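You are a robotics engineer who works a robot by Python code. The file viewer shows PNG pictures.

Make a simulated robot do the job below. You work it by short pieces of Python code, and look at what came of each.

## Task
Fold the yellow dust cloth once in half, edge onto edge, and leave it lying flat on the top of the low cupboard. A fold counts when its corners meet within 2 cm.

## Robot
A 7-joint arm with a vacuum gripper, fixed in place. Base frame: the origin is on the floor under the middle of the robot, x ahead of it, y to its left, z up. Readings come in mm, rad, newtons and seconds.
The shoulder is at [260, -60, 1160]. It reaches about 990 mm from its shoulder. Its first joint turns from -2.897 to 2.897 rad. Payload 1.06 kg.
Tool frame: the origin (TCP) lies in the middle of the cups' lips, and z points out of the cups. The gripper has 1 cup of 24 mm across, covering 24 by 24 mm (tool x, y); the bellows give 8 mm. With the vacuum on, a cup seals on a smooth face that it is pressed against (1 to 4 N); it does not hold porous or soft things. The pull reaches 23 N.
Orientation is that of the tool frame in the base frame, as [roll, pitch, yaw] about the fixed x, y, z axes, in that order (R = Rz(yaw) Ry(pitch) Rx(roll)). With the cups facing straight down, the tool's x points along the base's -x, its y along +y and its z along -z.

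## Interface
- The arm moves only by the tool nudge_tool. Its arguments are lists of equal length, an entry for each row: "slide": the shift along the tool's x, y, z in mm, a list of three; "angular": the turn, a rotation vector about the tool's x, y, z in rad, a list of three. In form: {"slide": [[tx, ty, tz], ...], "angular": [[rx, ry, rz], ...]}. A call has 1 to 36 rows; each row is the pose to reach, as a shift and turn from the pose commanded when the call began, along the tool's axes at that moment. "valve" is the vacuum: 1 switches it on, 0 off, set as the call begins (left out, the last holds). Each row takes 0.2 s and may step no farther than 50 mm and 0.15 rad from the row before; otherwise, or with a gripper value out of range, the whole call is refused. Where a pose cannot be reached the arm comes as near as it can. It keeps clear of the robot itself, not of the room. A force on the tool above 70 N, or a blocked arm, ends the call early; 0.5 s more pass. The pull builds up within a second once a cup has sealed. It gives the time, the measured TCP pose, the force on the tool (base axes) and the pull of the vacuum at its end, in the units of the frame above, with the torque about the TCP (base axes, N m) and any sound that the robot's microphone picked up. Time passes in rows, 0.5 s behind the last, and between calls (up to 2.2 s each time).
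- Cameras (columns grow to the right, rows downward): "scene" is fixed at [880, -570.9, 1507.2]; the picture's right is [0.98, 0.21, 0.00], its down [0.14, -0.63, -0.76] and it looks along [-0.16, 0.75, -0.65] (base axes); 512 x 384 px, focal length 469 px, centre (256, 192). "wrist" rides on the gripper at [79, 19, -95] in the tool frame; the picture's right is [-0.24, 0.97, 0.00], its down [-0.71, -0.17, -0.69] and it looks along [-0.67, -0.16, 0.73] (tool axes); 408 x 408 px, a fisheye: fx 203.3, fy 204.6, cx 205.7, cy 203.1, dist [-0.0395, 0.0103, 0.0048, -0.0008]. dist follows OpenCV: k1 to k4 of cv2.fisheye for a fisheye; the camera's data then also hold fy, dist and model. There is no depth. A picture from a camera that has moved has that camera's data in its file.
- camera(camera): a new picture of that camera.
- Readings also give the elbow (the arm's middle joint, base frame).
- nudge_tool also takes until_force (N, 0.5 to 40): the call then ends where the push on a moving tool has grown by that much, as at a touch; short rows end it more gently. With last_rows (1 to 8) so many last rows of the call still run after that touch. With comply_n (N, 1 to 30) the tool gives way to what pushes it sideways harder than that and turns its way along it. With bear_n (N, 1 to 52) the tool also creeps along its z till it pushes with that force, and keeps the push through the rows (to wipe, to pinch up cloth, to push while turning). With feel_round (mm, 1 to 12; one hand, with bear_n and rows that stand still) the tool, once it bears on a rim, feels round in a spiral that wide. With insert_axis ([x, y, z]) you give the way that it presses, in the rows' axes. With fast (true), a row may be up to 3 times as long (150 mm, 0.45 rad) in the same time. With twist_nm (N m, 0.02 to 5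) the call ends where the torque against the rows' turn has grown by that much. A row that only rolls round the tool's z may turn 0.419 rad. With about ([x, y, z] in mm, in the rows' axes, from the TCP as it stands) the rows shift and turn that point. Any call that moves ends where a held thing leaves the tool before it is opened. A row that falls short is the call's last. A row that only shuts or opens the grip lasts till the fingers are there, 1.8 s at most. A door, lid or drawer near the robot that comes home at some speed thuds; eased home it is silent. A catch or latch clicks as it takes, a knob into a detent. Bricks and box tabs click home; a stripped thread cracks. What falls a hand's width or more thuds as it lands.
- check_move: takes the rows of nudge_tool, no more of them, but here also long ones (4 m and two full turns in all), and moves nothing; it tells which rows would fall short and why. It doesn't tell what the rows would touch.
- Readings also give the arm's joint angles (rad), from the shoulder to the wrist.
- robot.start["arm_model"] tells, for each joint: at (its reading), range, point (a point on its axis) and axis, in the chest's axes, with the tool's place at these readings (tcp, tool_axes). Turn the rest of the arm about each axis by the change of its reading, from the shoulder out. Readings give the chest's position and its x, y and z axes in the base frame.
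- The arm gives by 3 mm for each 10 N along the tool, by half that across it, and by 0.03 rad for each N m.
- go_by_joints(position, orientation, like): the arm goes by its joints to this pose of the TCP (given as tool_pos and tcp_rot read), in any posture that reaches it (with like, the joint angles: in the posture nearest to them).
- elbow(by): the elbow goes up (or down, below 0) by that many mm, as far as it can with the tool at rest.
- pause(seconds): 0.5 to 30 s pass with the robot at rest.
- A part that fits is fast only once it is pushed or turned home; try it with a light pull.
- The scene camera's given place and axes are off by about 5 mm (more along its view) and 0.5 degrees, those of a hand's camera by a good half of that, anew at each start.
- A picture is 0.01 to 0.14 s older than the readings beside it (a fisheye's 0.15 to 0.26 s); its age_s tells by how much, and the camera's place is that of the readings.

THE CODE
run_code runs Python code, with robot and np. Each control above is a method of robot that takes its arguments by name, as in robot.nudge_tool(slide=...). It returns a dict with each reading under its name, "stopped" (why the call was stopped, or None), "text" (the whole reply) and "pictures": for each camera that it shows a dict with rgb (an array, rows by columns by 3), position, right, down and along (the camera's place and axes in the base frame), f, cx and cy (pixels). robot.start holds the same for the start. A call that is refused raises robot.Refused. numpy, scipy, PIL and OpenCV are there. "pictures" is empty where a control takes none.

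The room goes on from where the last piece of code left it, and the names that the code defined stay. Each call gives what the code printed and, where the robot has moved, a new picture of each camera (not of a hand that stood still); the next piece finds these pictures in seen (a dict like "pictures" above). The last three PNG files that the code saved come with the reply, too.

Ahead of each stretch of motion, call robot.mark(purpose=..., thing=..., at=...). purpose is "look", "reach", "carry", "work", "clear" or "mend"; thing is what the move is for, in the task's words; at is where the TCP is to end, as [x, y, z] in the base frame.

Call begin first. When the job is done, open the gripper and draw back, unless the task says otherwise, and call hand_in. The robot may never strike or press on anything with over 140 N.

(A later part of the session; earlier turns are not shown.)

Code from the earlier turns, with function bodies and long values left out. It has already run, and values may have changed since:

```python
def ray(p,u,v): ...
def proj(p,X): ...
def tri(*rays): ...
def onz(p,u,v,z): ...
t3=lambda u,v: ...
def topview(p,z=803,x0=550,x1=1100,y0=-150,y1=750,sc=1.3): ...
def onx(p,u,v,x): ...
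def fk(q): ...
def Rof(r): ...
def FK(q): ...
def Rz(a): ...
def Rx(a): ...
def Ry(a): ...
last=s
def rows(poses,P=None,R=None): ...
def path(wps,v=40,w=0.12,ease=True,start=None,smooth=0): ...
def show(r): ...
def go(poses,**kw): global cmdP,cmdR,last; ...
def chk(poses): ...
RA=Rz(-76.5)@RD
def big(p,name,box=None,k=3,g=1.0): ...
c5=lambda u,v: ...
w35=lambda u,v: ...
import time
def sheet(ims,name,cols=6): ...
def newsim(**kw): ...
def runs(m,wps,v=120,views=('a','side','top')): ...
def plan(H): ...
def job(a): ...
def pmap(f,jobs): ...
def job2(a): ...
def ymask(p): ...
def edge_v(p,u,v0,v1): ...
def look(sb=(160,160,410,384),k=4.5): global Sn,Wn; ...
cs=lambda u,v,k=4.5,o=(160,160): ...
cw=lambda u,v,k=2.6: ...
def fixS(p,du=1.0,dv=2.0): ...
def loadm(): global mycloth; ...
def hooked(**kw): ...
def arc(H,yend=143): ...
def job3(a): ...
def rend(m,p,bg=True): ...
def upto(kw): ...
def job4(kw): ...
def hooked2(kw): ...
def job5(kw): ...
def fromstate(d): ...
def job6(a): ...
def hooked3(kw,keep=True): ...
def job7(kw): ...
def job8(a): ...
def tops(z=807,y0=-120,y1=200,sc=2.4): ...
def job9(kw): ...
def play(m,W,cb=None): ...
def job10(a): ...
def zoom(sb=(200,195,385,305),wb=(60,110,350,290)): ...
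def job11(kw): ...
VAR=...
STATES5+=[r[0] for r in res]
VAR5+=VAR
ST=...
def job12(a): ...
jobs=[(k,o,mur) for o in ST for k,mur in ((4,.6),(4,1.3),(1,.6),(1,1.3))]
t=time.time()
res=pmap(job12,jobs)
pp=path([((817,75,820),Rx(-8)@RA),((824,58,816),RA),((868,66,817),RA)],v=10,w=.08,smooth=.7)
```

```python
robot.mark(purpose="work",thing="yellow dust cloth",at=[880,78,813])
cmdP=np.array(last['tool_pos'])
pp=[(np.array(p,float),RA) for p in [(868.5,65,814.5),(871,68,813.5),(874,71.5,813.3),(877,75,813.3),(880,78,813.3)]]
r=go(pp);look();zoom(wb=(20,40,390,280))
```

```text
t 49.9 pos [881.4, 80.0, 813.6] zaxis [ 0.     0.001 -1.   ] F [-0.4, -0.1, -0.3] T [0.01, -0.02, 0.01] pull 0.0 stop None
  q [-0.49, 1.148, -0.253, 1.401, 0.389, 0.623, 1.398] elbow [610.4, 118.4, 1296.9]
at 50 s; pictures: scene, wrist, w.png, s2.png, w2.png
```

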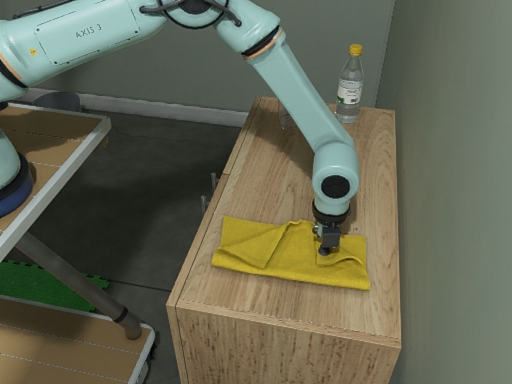

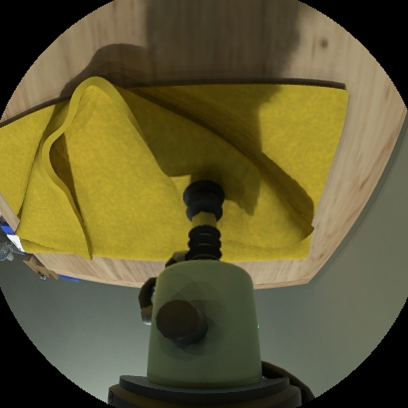

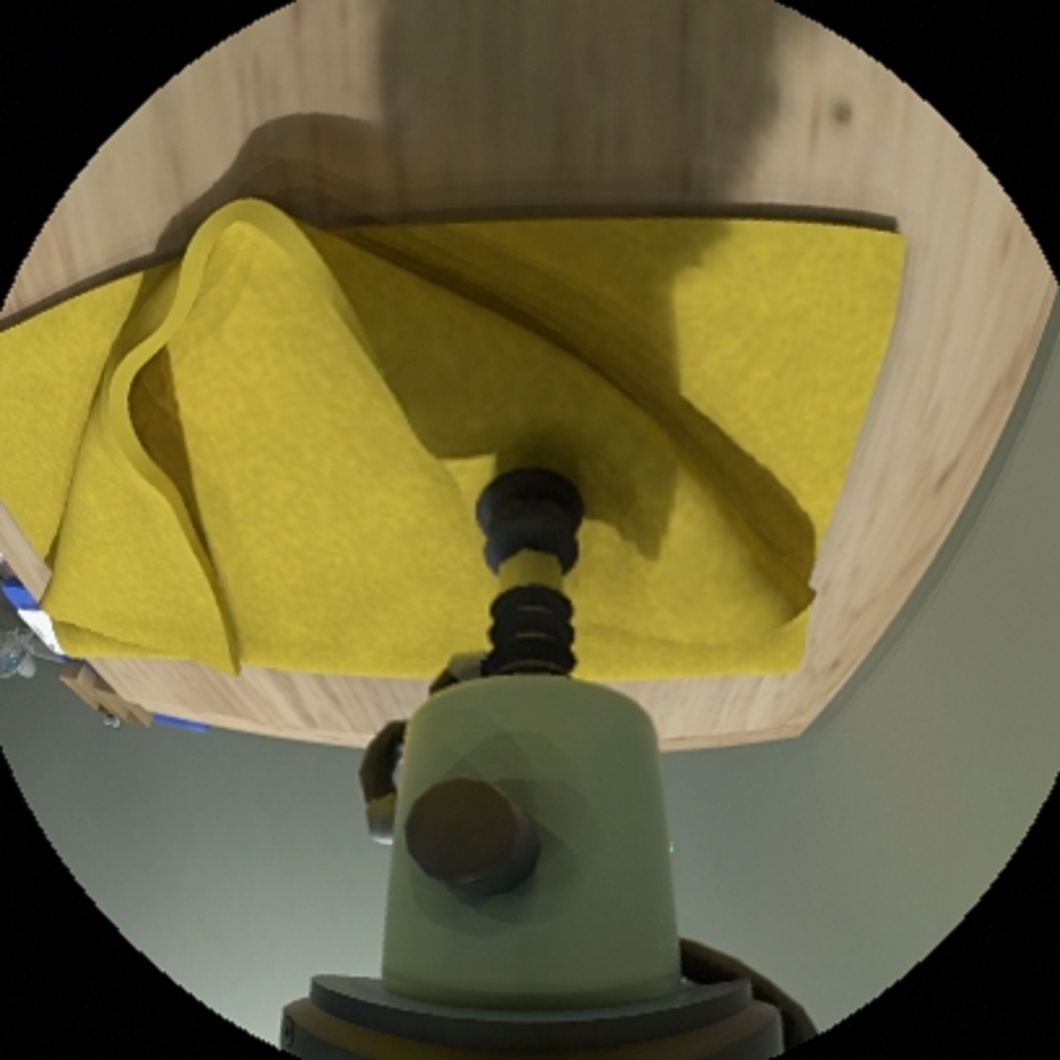

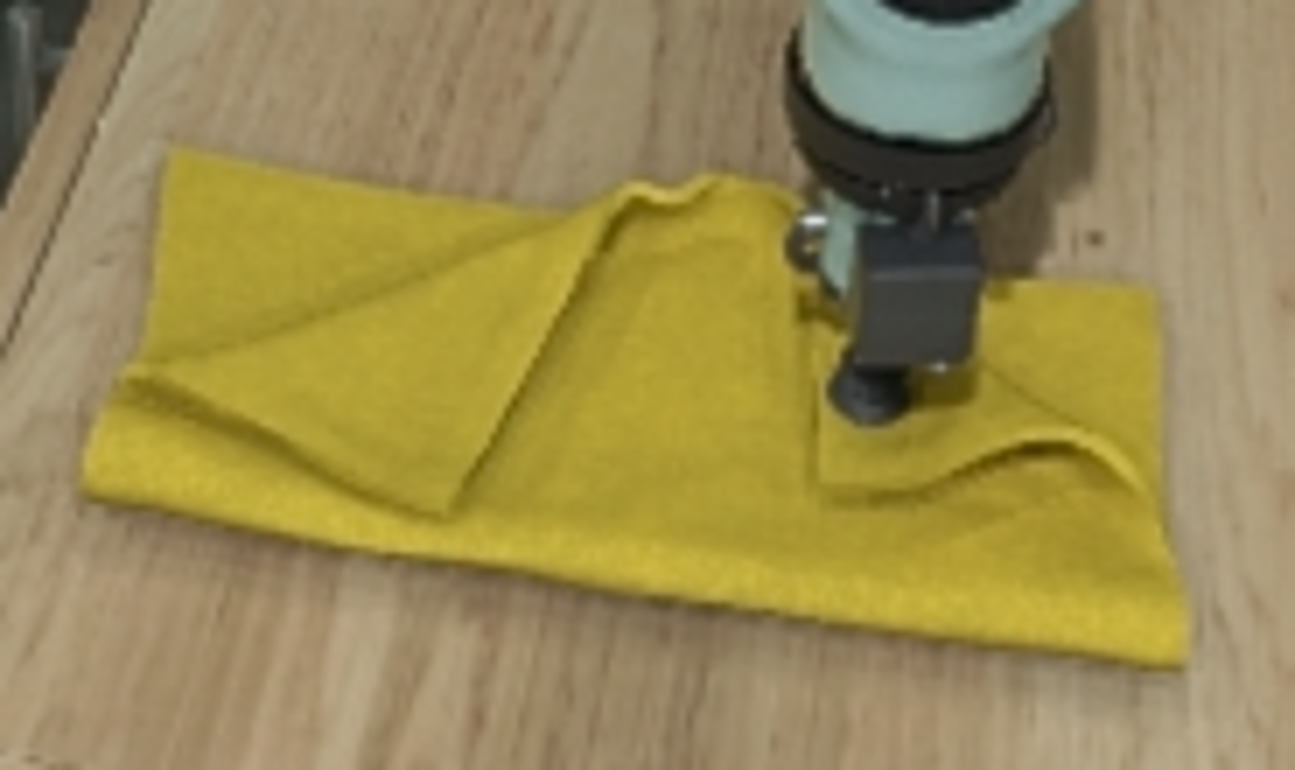

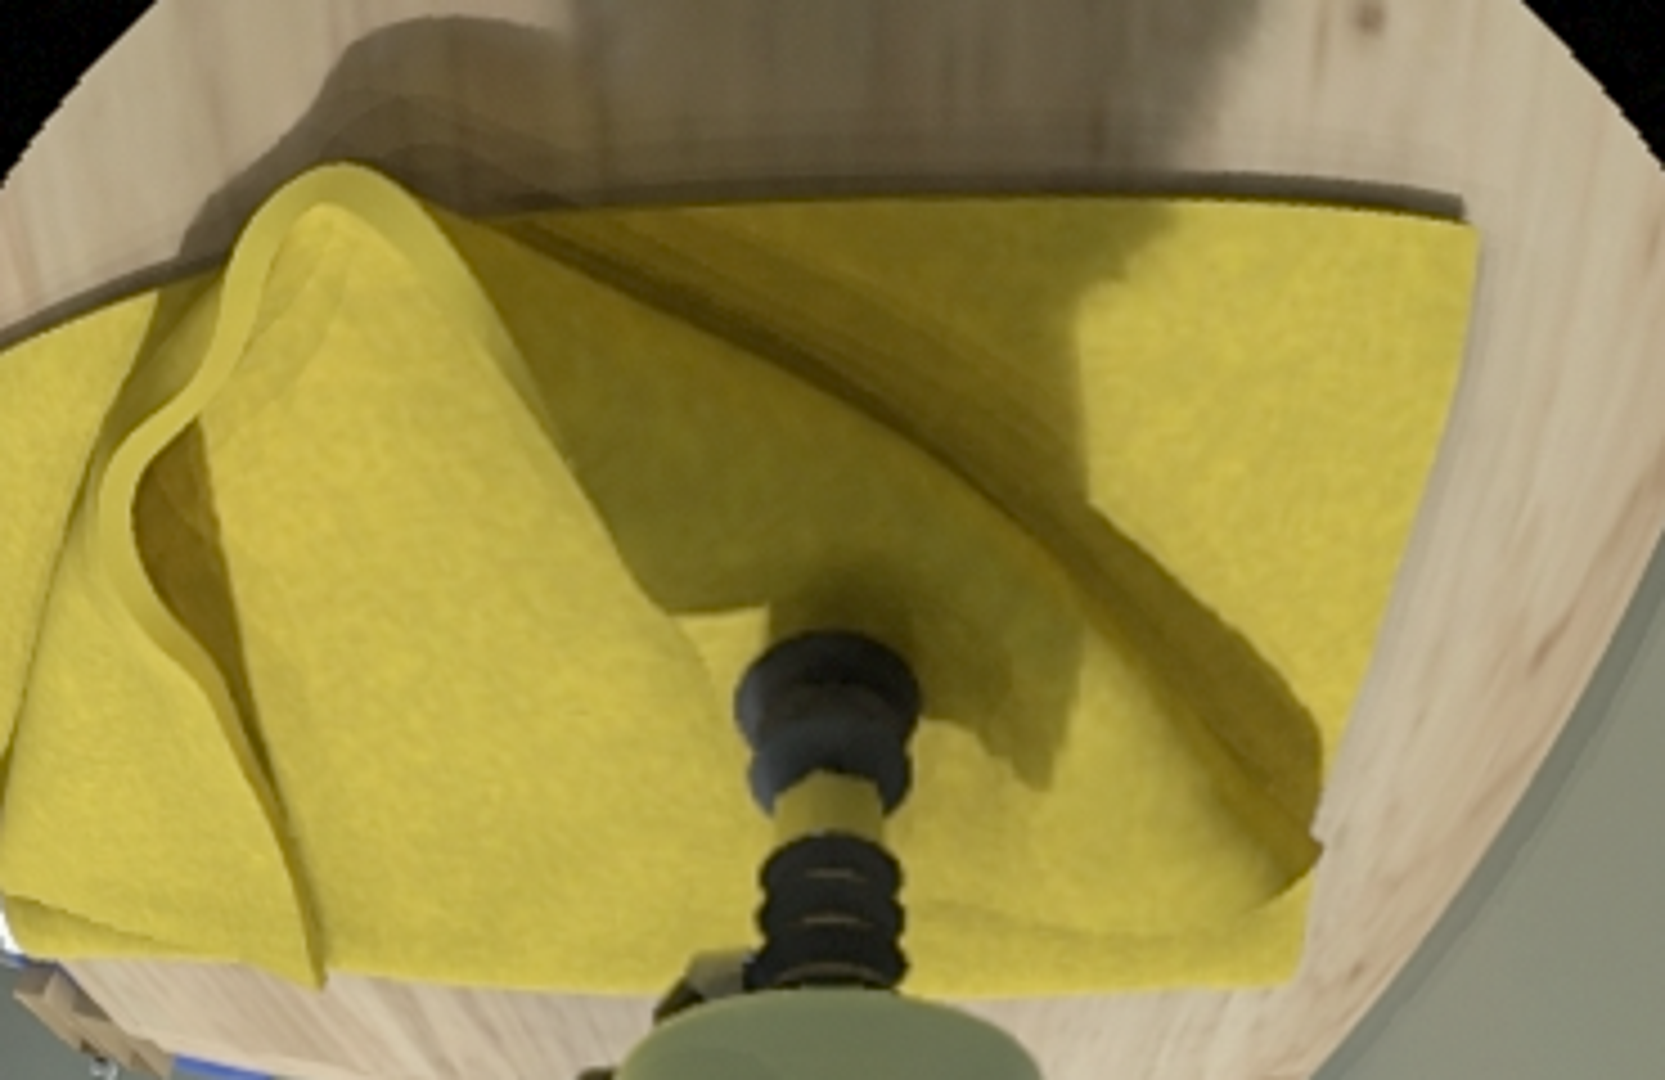

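```python
robot.mark(purpose="work",thing="yellow dust cloth",at=[902,106,813])
cmdP=np.array(last['tool_pos'])
pp=path([((902,106,813.3),RA)],v=7)
r=go(pp);look();zoom(wb=(20,60,390,300))
```

```text
t 51.6 pos [902.0, 105.6, 814.2] zaxis [ 0.     0.001 -1.   ] F [-0.7, 0.7, 0.7] T [0.0, -0.02, 0.01] pull 0.0 stop None
  q [-0.51, 1.19, -0.258, 1.29, 0.368, 0.689, 1.459] elbow [611.6, 125.2, 1278.6]
at 52 s; pictures: scene, wrist, w.png, s2.png, w2.png
```

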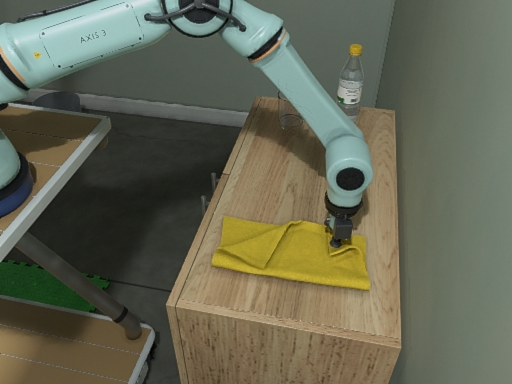

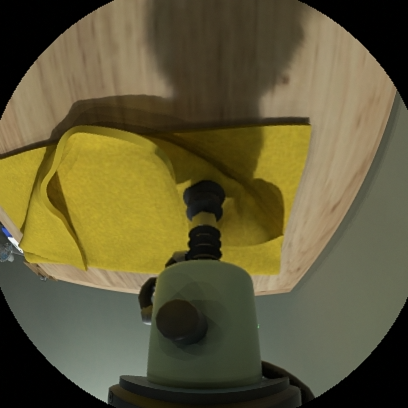

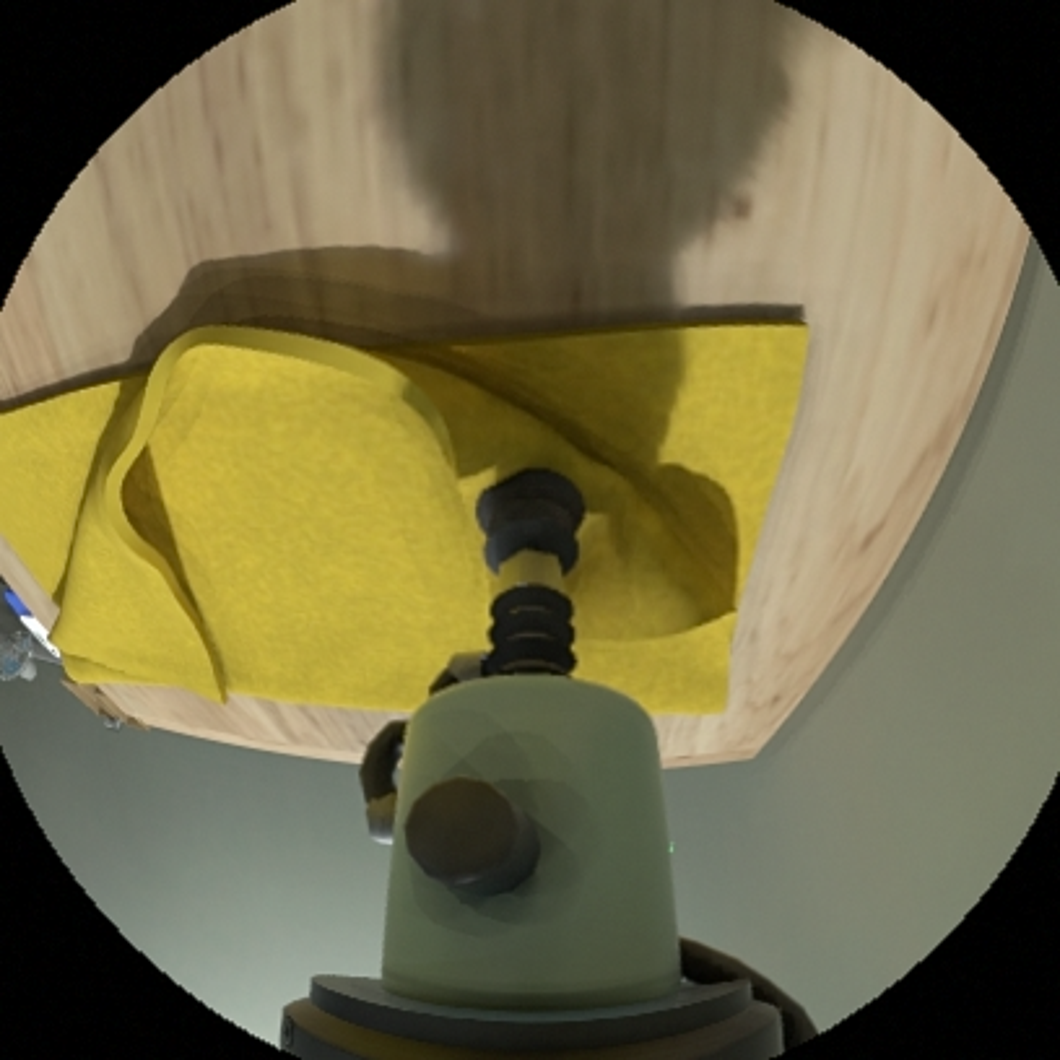

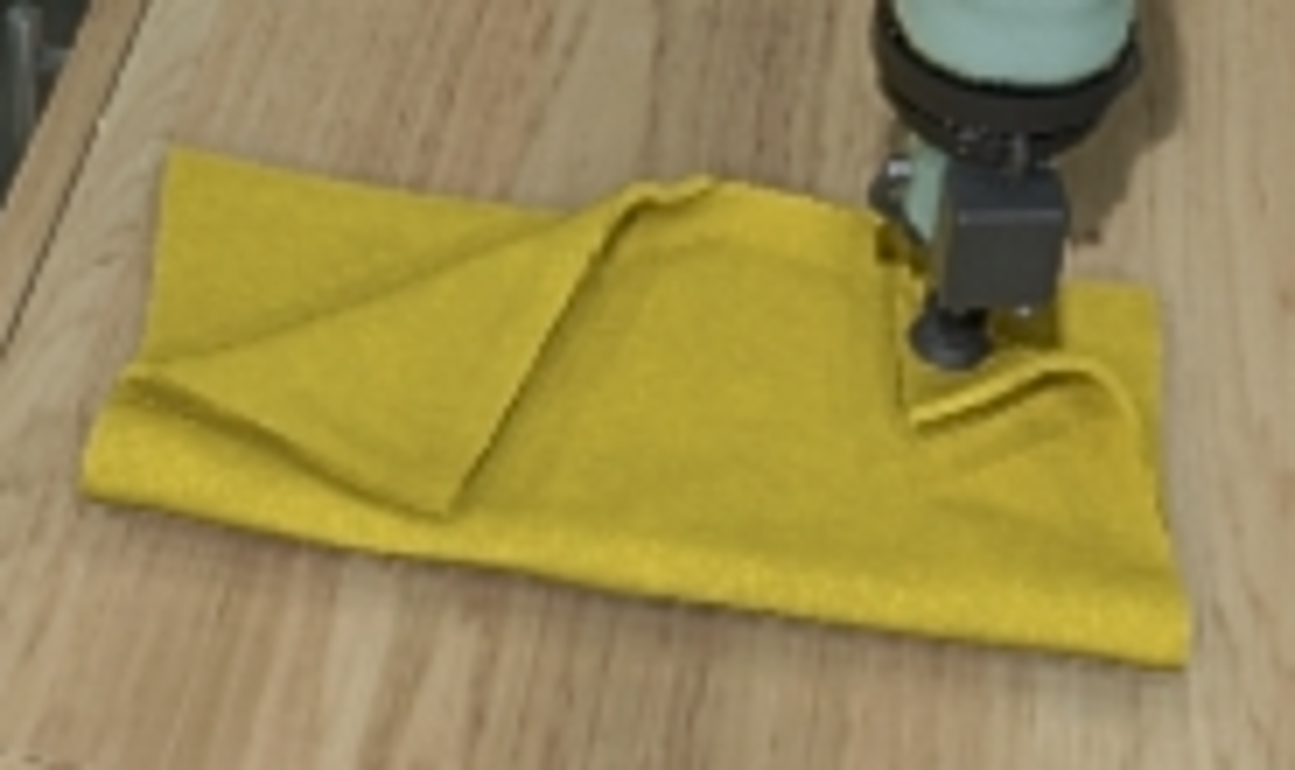

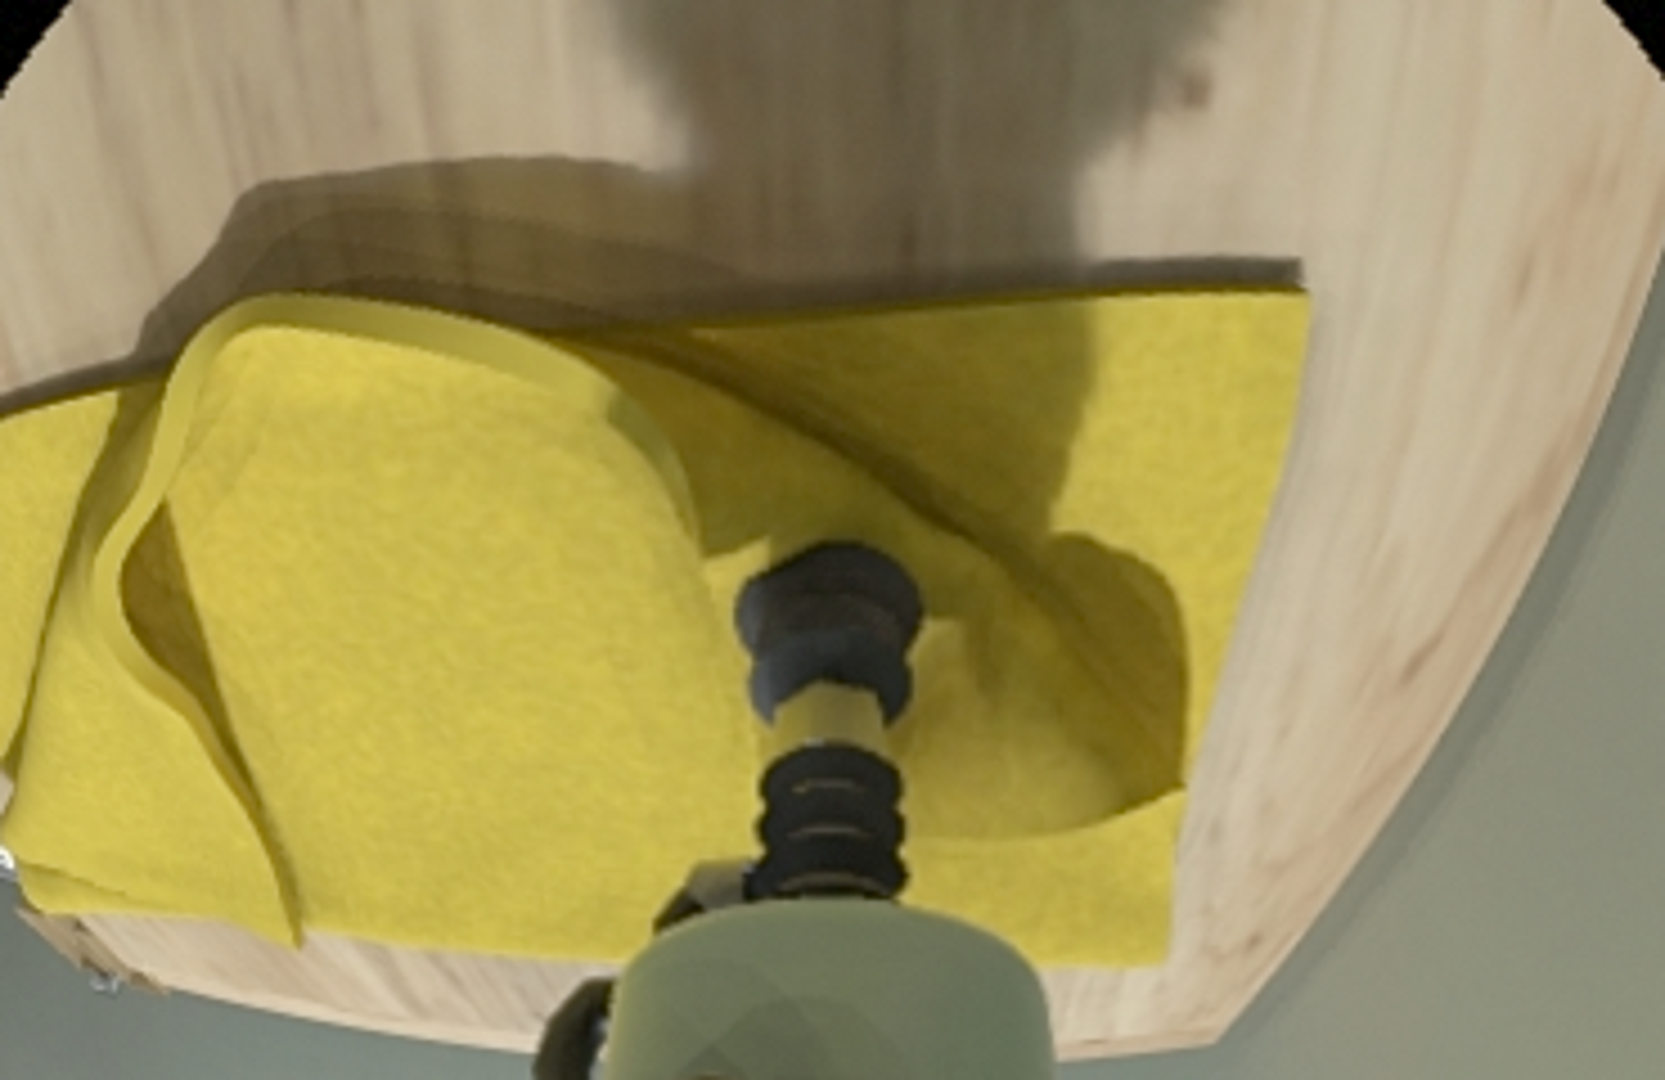

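```python
robot.mark(purpose="work",thing="yellow dust cloth",at=[925,128,850])
cmdP=np.array(last['tool_pos'])
pp=path([((911,115,818),RA),((920,124,828),RA),((924,127,850),RA)],v=7,smooth=.7)
r=go(pp);look();zoom(wb=(20,100,390,340))
```

```text
t 53.7 pos [922.7, 125.6, 851.1] zaxis [ 0.003 -0.    -1.   ] F [-0.4, -0.2, 0.2] T [-0.02, -0.02, 0.0] pull 0.2 stop None
  q [-0.524, 1.175, -0.269, 1.201, 0.34, 0.791, 1.511] elbow [607.3, 128.0, 1288.0]
at 54 s; pictures: scene, wrist, w.png, s2.png, w2.png
```

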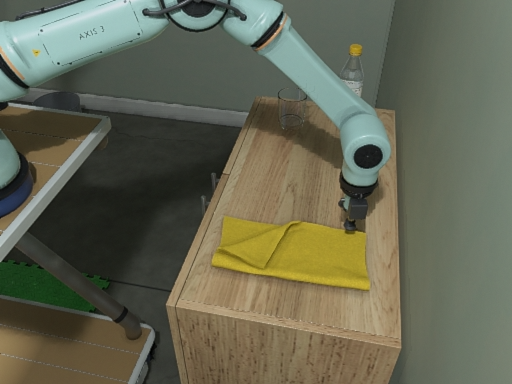

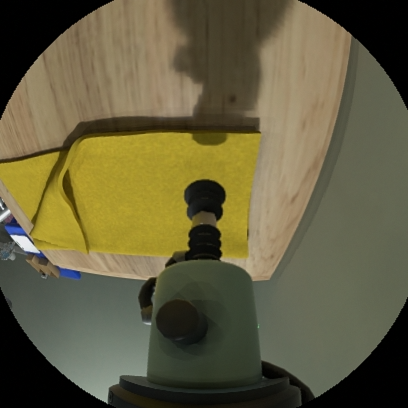

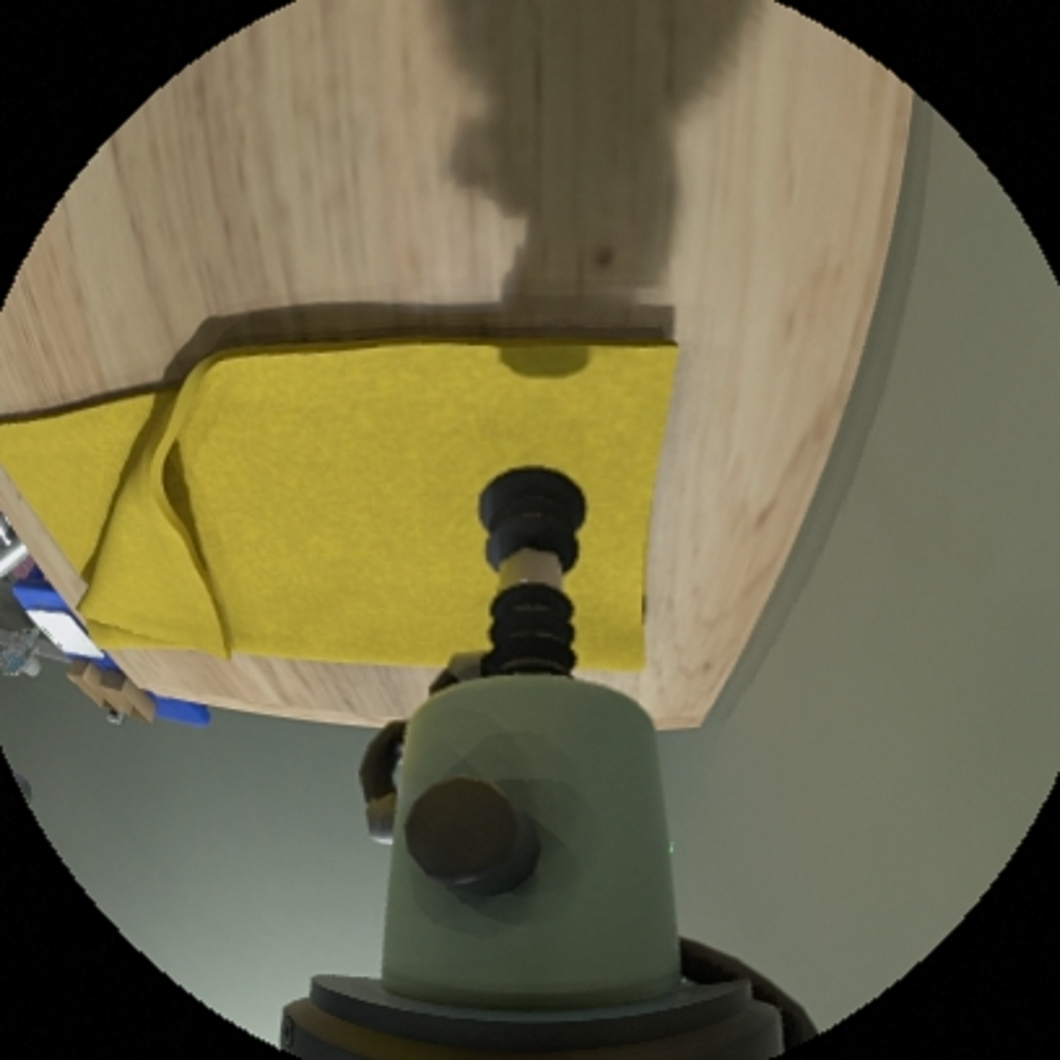

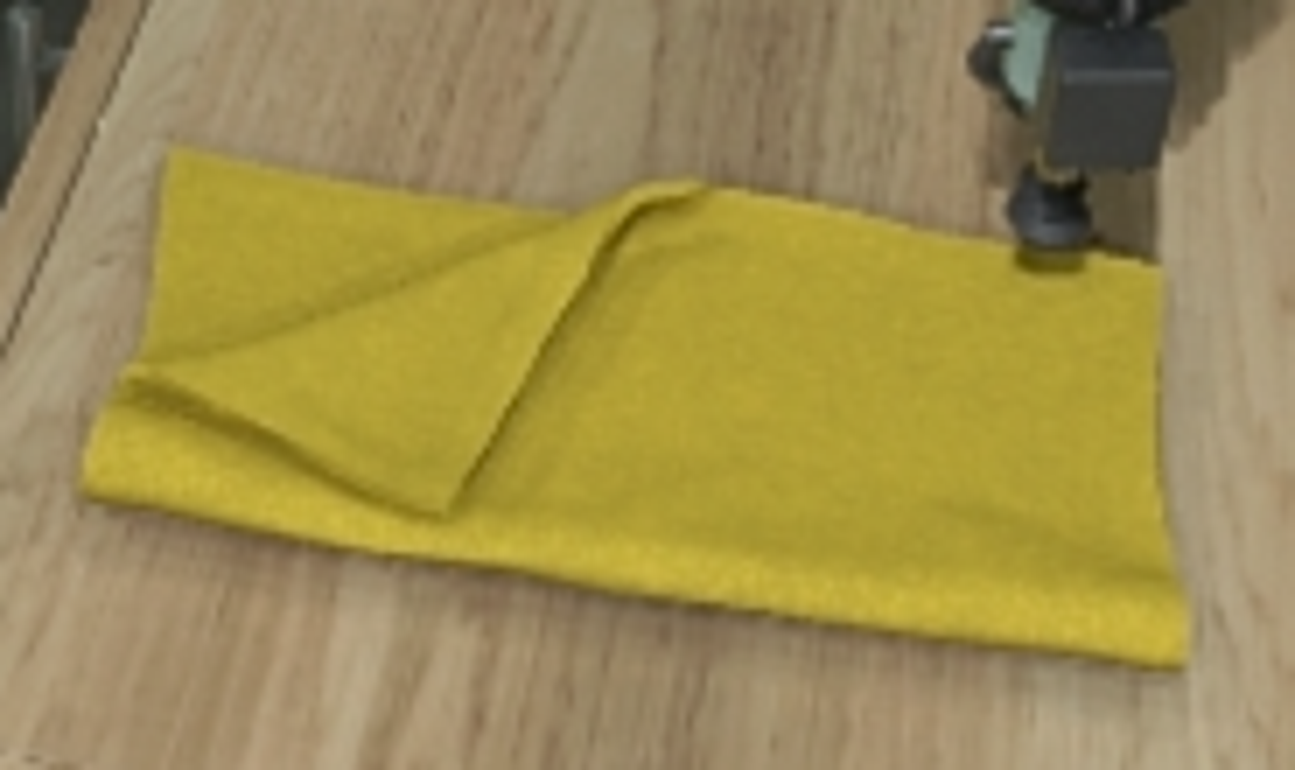

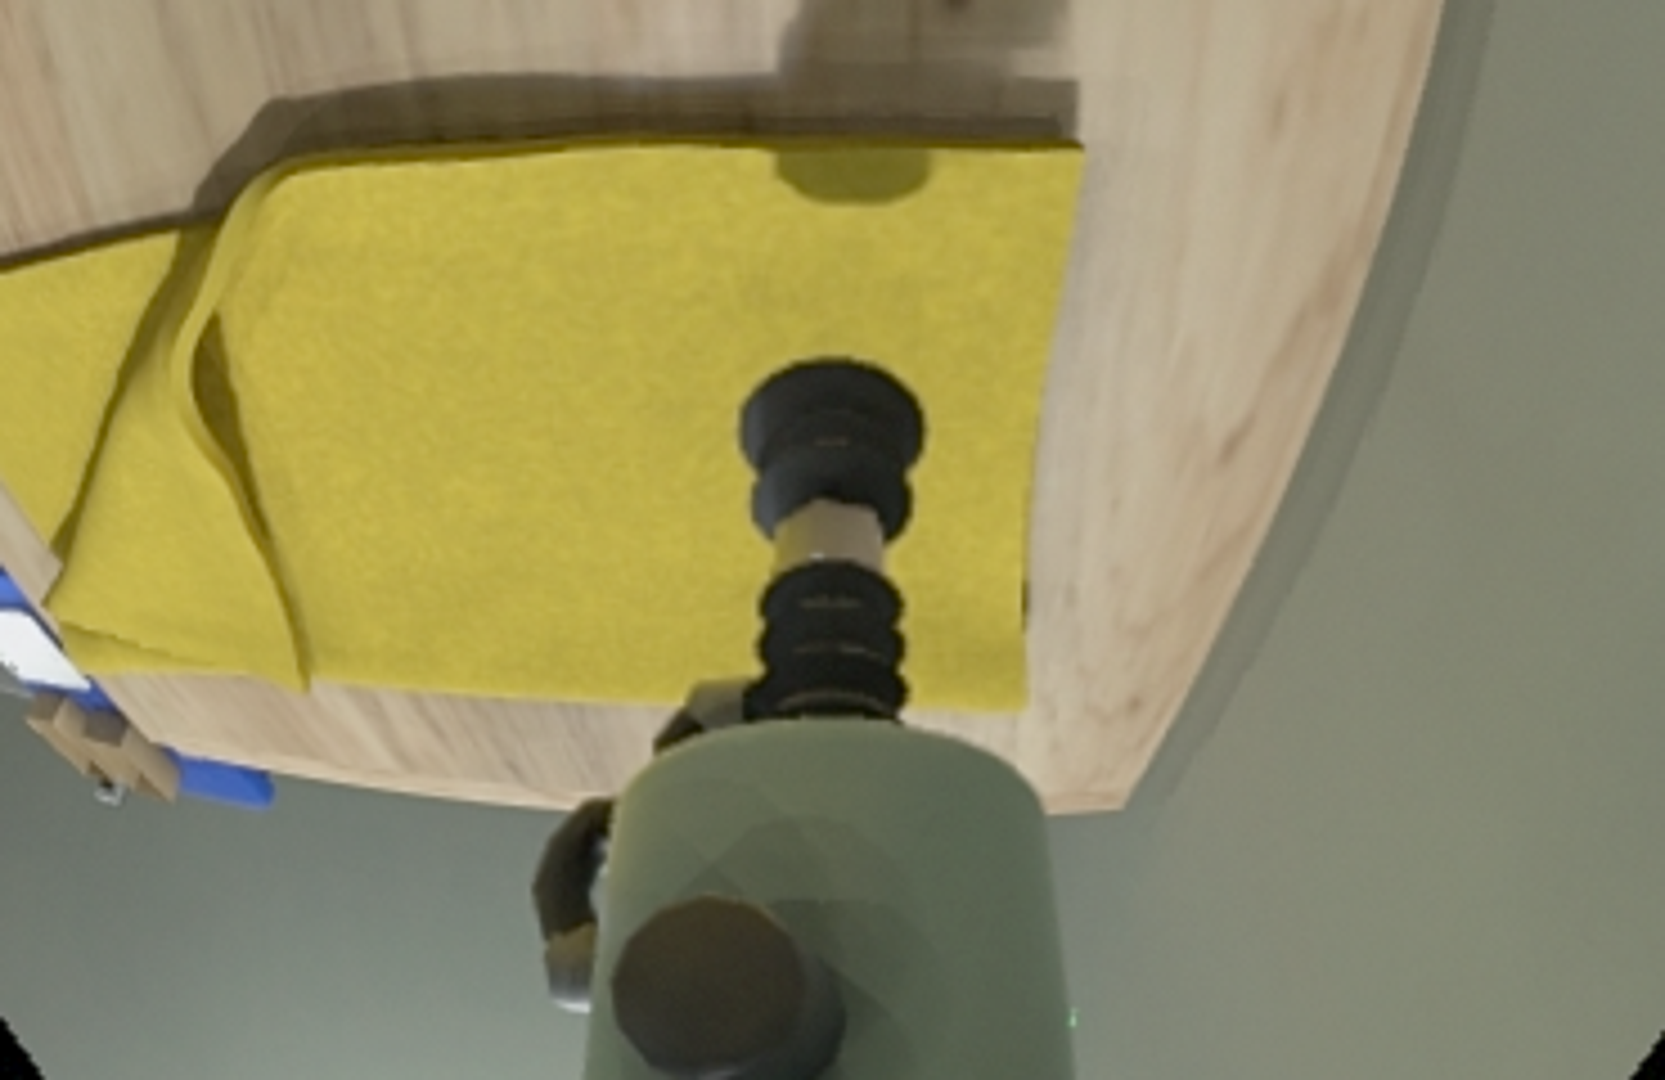

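```python
c7=lambda u,v:cs(u,v,7,(200,195));Sf=fixS(Sn)
print('top R corner',tri(ray(Wn,*cw(677,347)),ray(Sf,*c7(1162,267))))
print('L wing corner',tri(ray(Wn,*cw(228,656)),ray(Sf,*c7(445,512))),'L roll',tri(ray(Wn,*cw(80,607)),ray(Sf,*c7(122,377))))
E=[c7(*p) for p in np.linspace((450,505),(620,215),60)]
for w in [(220,610),(202,555),(176,510),(156,470)]:
    c=[tri(ray(Wn,*cw(*w)),ray(Sf,*e)) for e in E];k=np.argmin([x[1][0] for x in c]);print(w,c[k])
```

```text
top R corner (array([961.6, 149.6, 809.5]), [1.3, 1.3])
L wing corner (array([770.1,   3.8, 821.9]), [2.9, 2.9]) L roll (array([672. ,  33.1, 822.5]), [2.8, 2.8])
(220, 610) (array([782.3,  42.4, 822.3]), [0.1, 0.1])
(202, 555) (array([790.1,  77.2, 821.8]), [0.0, 0.0])
(176, 510) (array([802.4, 111.8, 834.2]), [0.1, 0.1])
(156, 470) (array([798.6, 123.1, 826.6]), [3.6, 3.6])
at 54 s; pictures: none, as the robot has not moved
```

```python
robot.mark(purpose="reach",thing="yellow dust cloth",at=[762,54,813])
cmdP=np.array(last['tool_pos'])
pp=path([((790,58,848),RA),((764,53,832),RA)],v=32,smooth=.6)+[(np.array(p,float),RA) for p in [(763,53,824),(762.5,53.5,818),(762,54,814.5),(761,55,813.3)]]
r=go(pp)
robot.mark(purpose="work",thing="yellow dust cloth",at=[735,85,813])
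cmdP=np.array(last['tool_pos'])
pp=path([((735,85,813.2),RA)],v=7)
r=go(pp);look();zoom(wb=(20,60,390,300))
```

```text
t 56.4 pos [762.0, 55.8, 812.0] zaxis [ 0.002 -0.003 -1.   ] F [0.7, -0.8, 1.2] T [0.01, -0.01, 0.01] pull 0.2 stop None
  q [-0.515, 1.004, -0.201, 1.829, 0.499, 0.34, 1.265] elbow [585.2, 114.7, 1351.6]
t 58.3 pos [734.2, 85.1, 813.7] zaxis [ 0.002 -0.003 -1.   ] F [0.6, 0.5, -0.8] T [0.03, -0.03, 0.0] pull 0.1 stop None
  q [-0.59, 0.984, -0.195, 1.883, 0.532, 0.305, 1.302] elbow [566.3, 136.5, 1355.3]
at 58 s; pictures: scene, wrist, w.png, s2.png, w2.png
```

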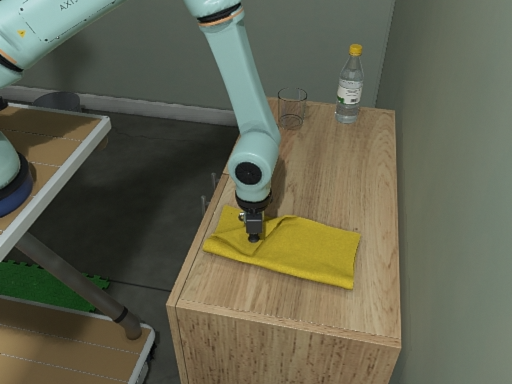

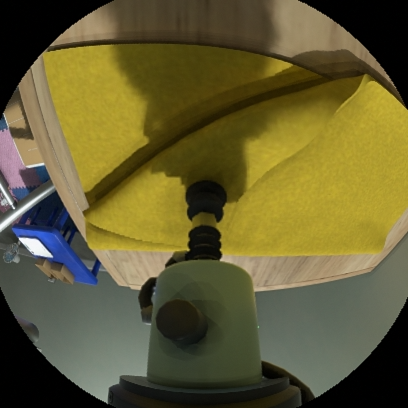

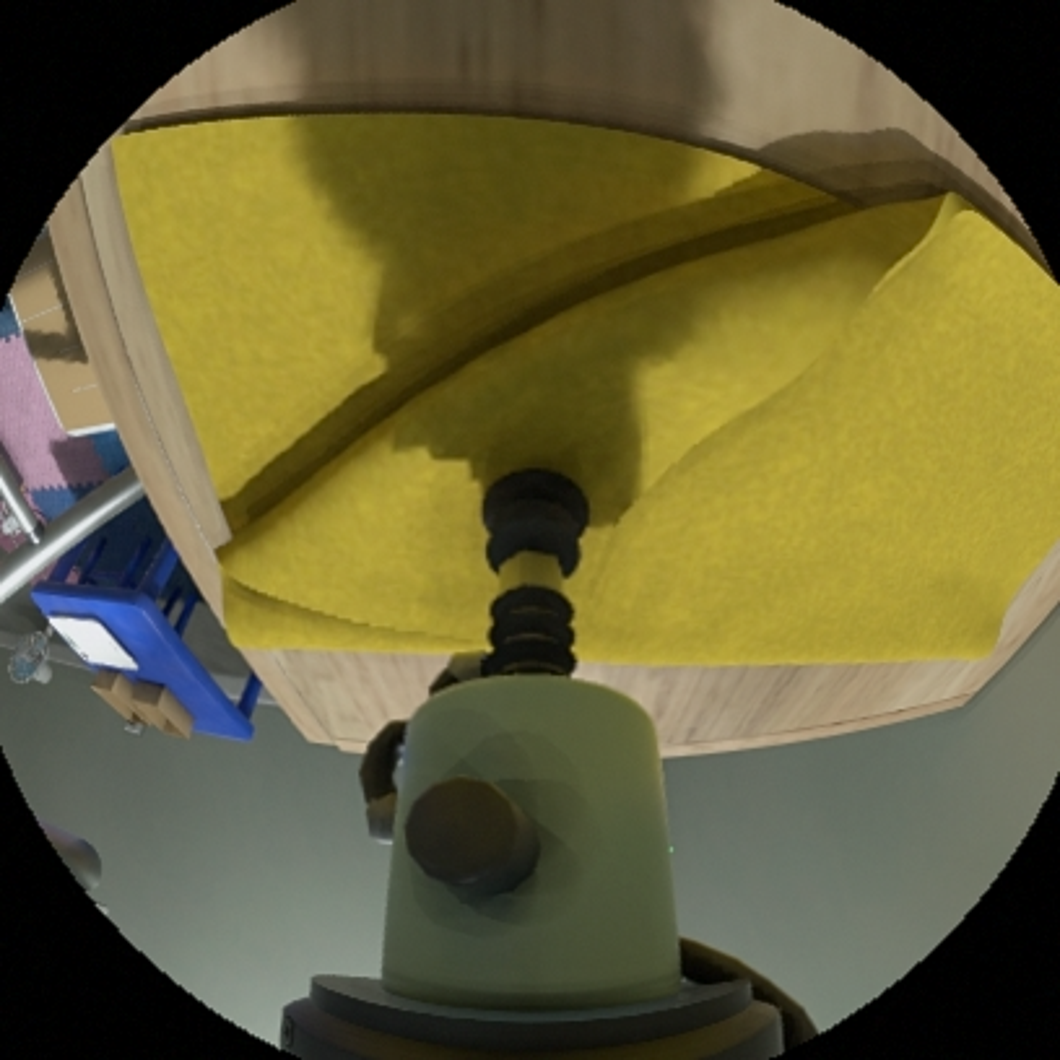

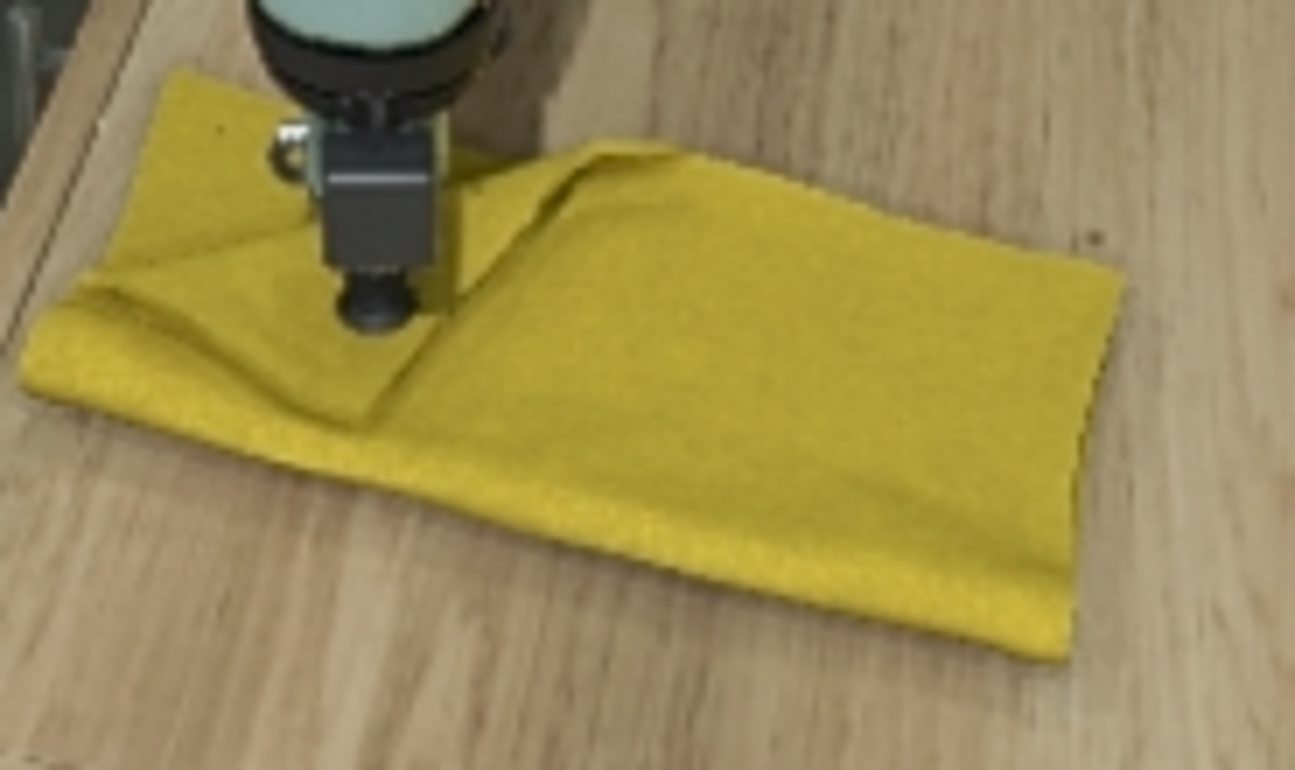

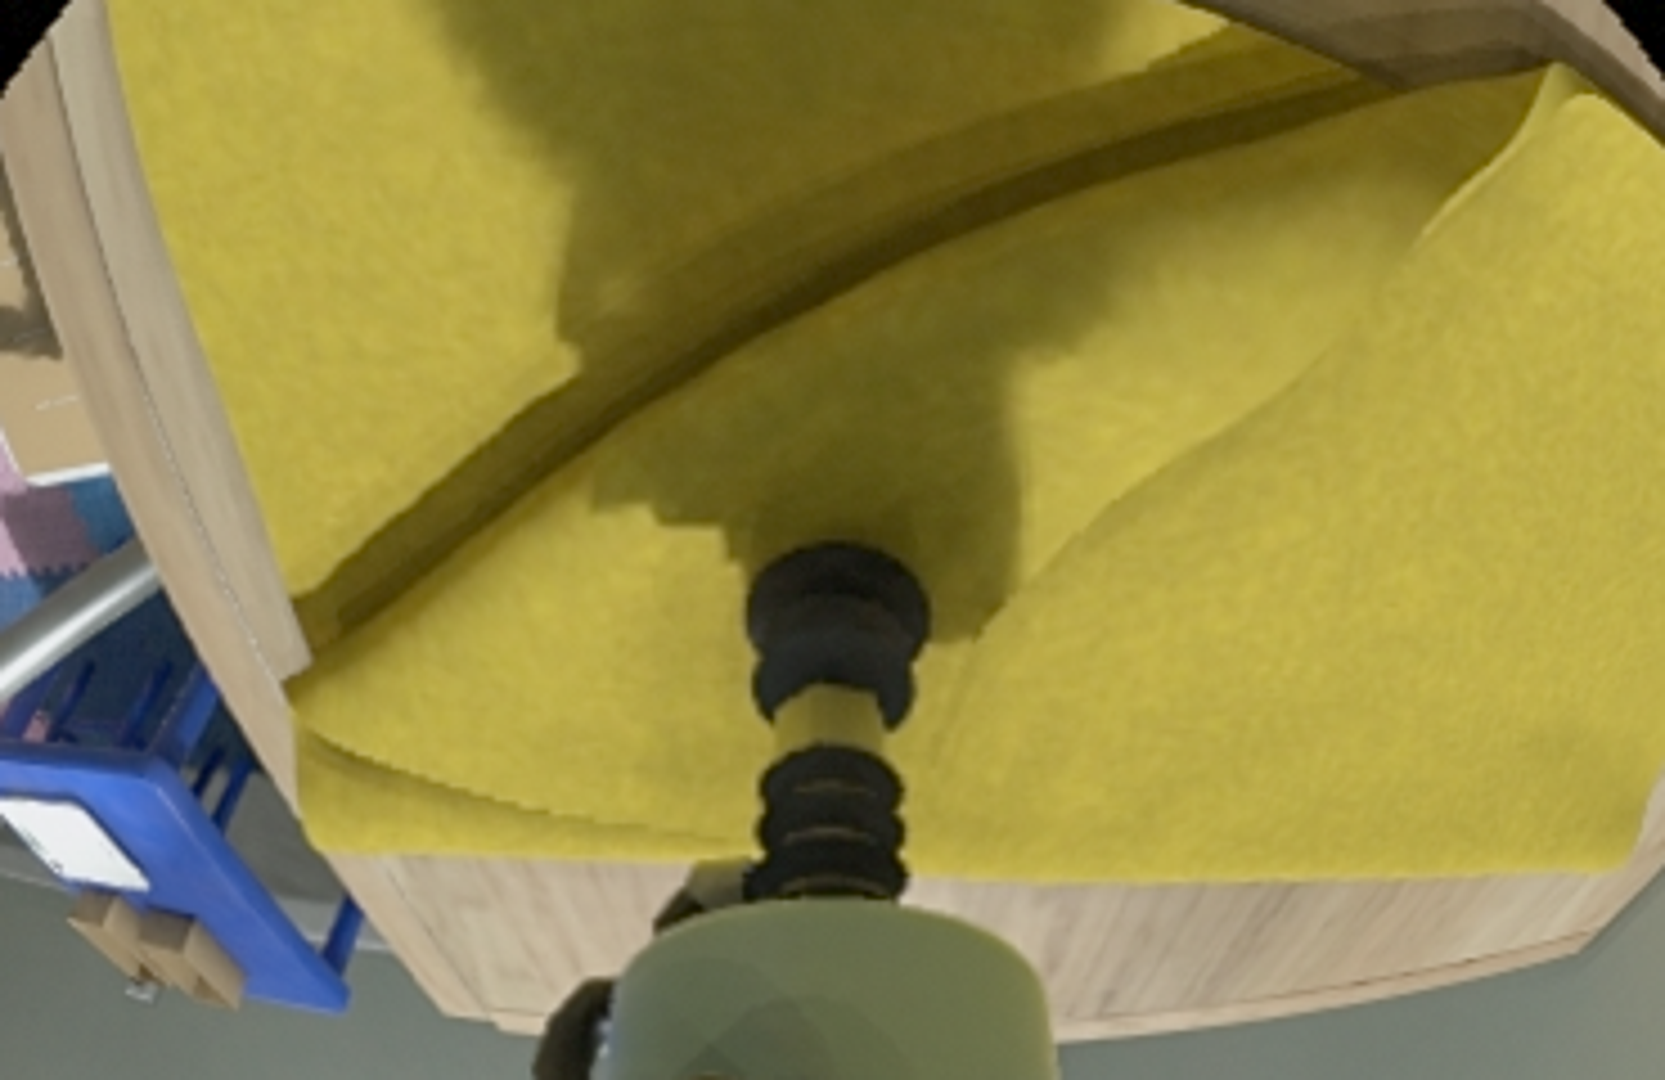

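```python
robot.mark(purpose="work",thing="yellow dust cloth",at=[726,98,815])
cmdP=np.array([734.5,85,813.2])
pp=[(np.array(p,float),RA) for p in [(734.5,85,815),(733,87.5,815),(730.5,91.5,814.8),(728,95.5,814.6),(726.5,98,814.6)]]
r=go(pp);look();zoom(sb=(185,190,370,300),wb=(20,30,390,270))
```

```text
t 59.7 pos [726.0, 98.6, 814.9] zaxis [ 0.002 -0.003 -1.   ] F [-0.4, -1.0, 0.2] T [0.02, 0.02, 0.01] pull 0.0 stop None
  q [-0.623, 0.981, -0.197, 1.894, 0.543, 0.302, 1.323] elbow [561.1, 147.0, 1355.2]
at 60 s; pictures: scene, wrist, w.png, s2.png, w2.png
```

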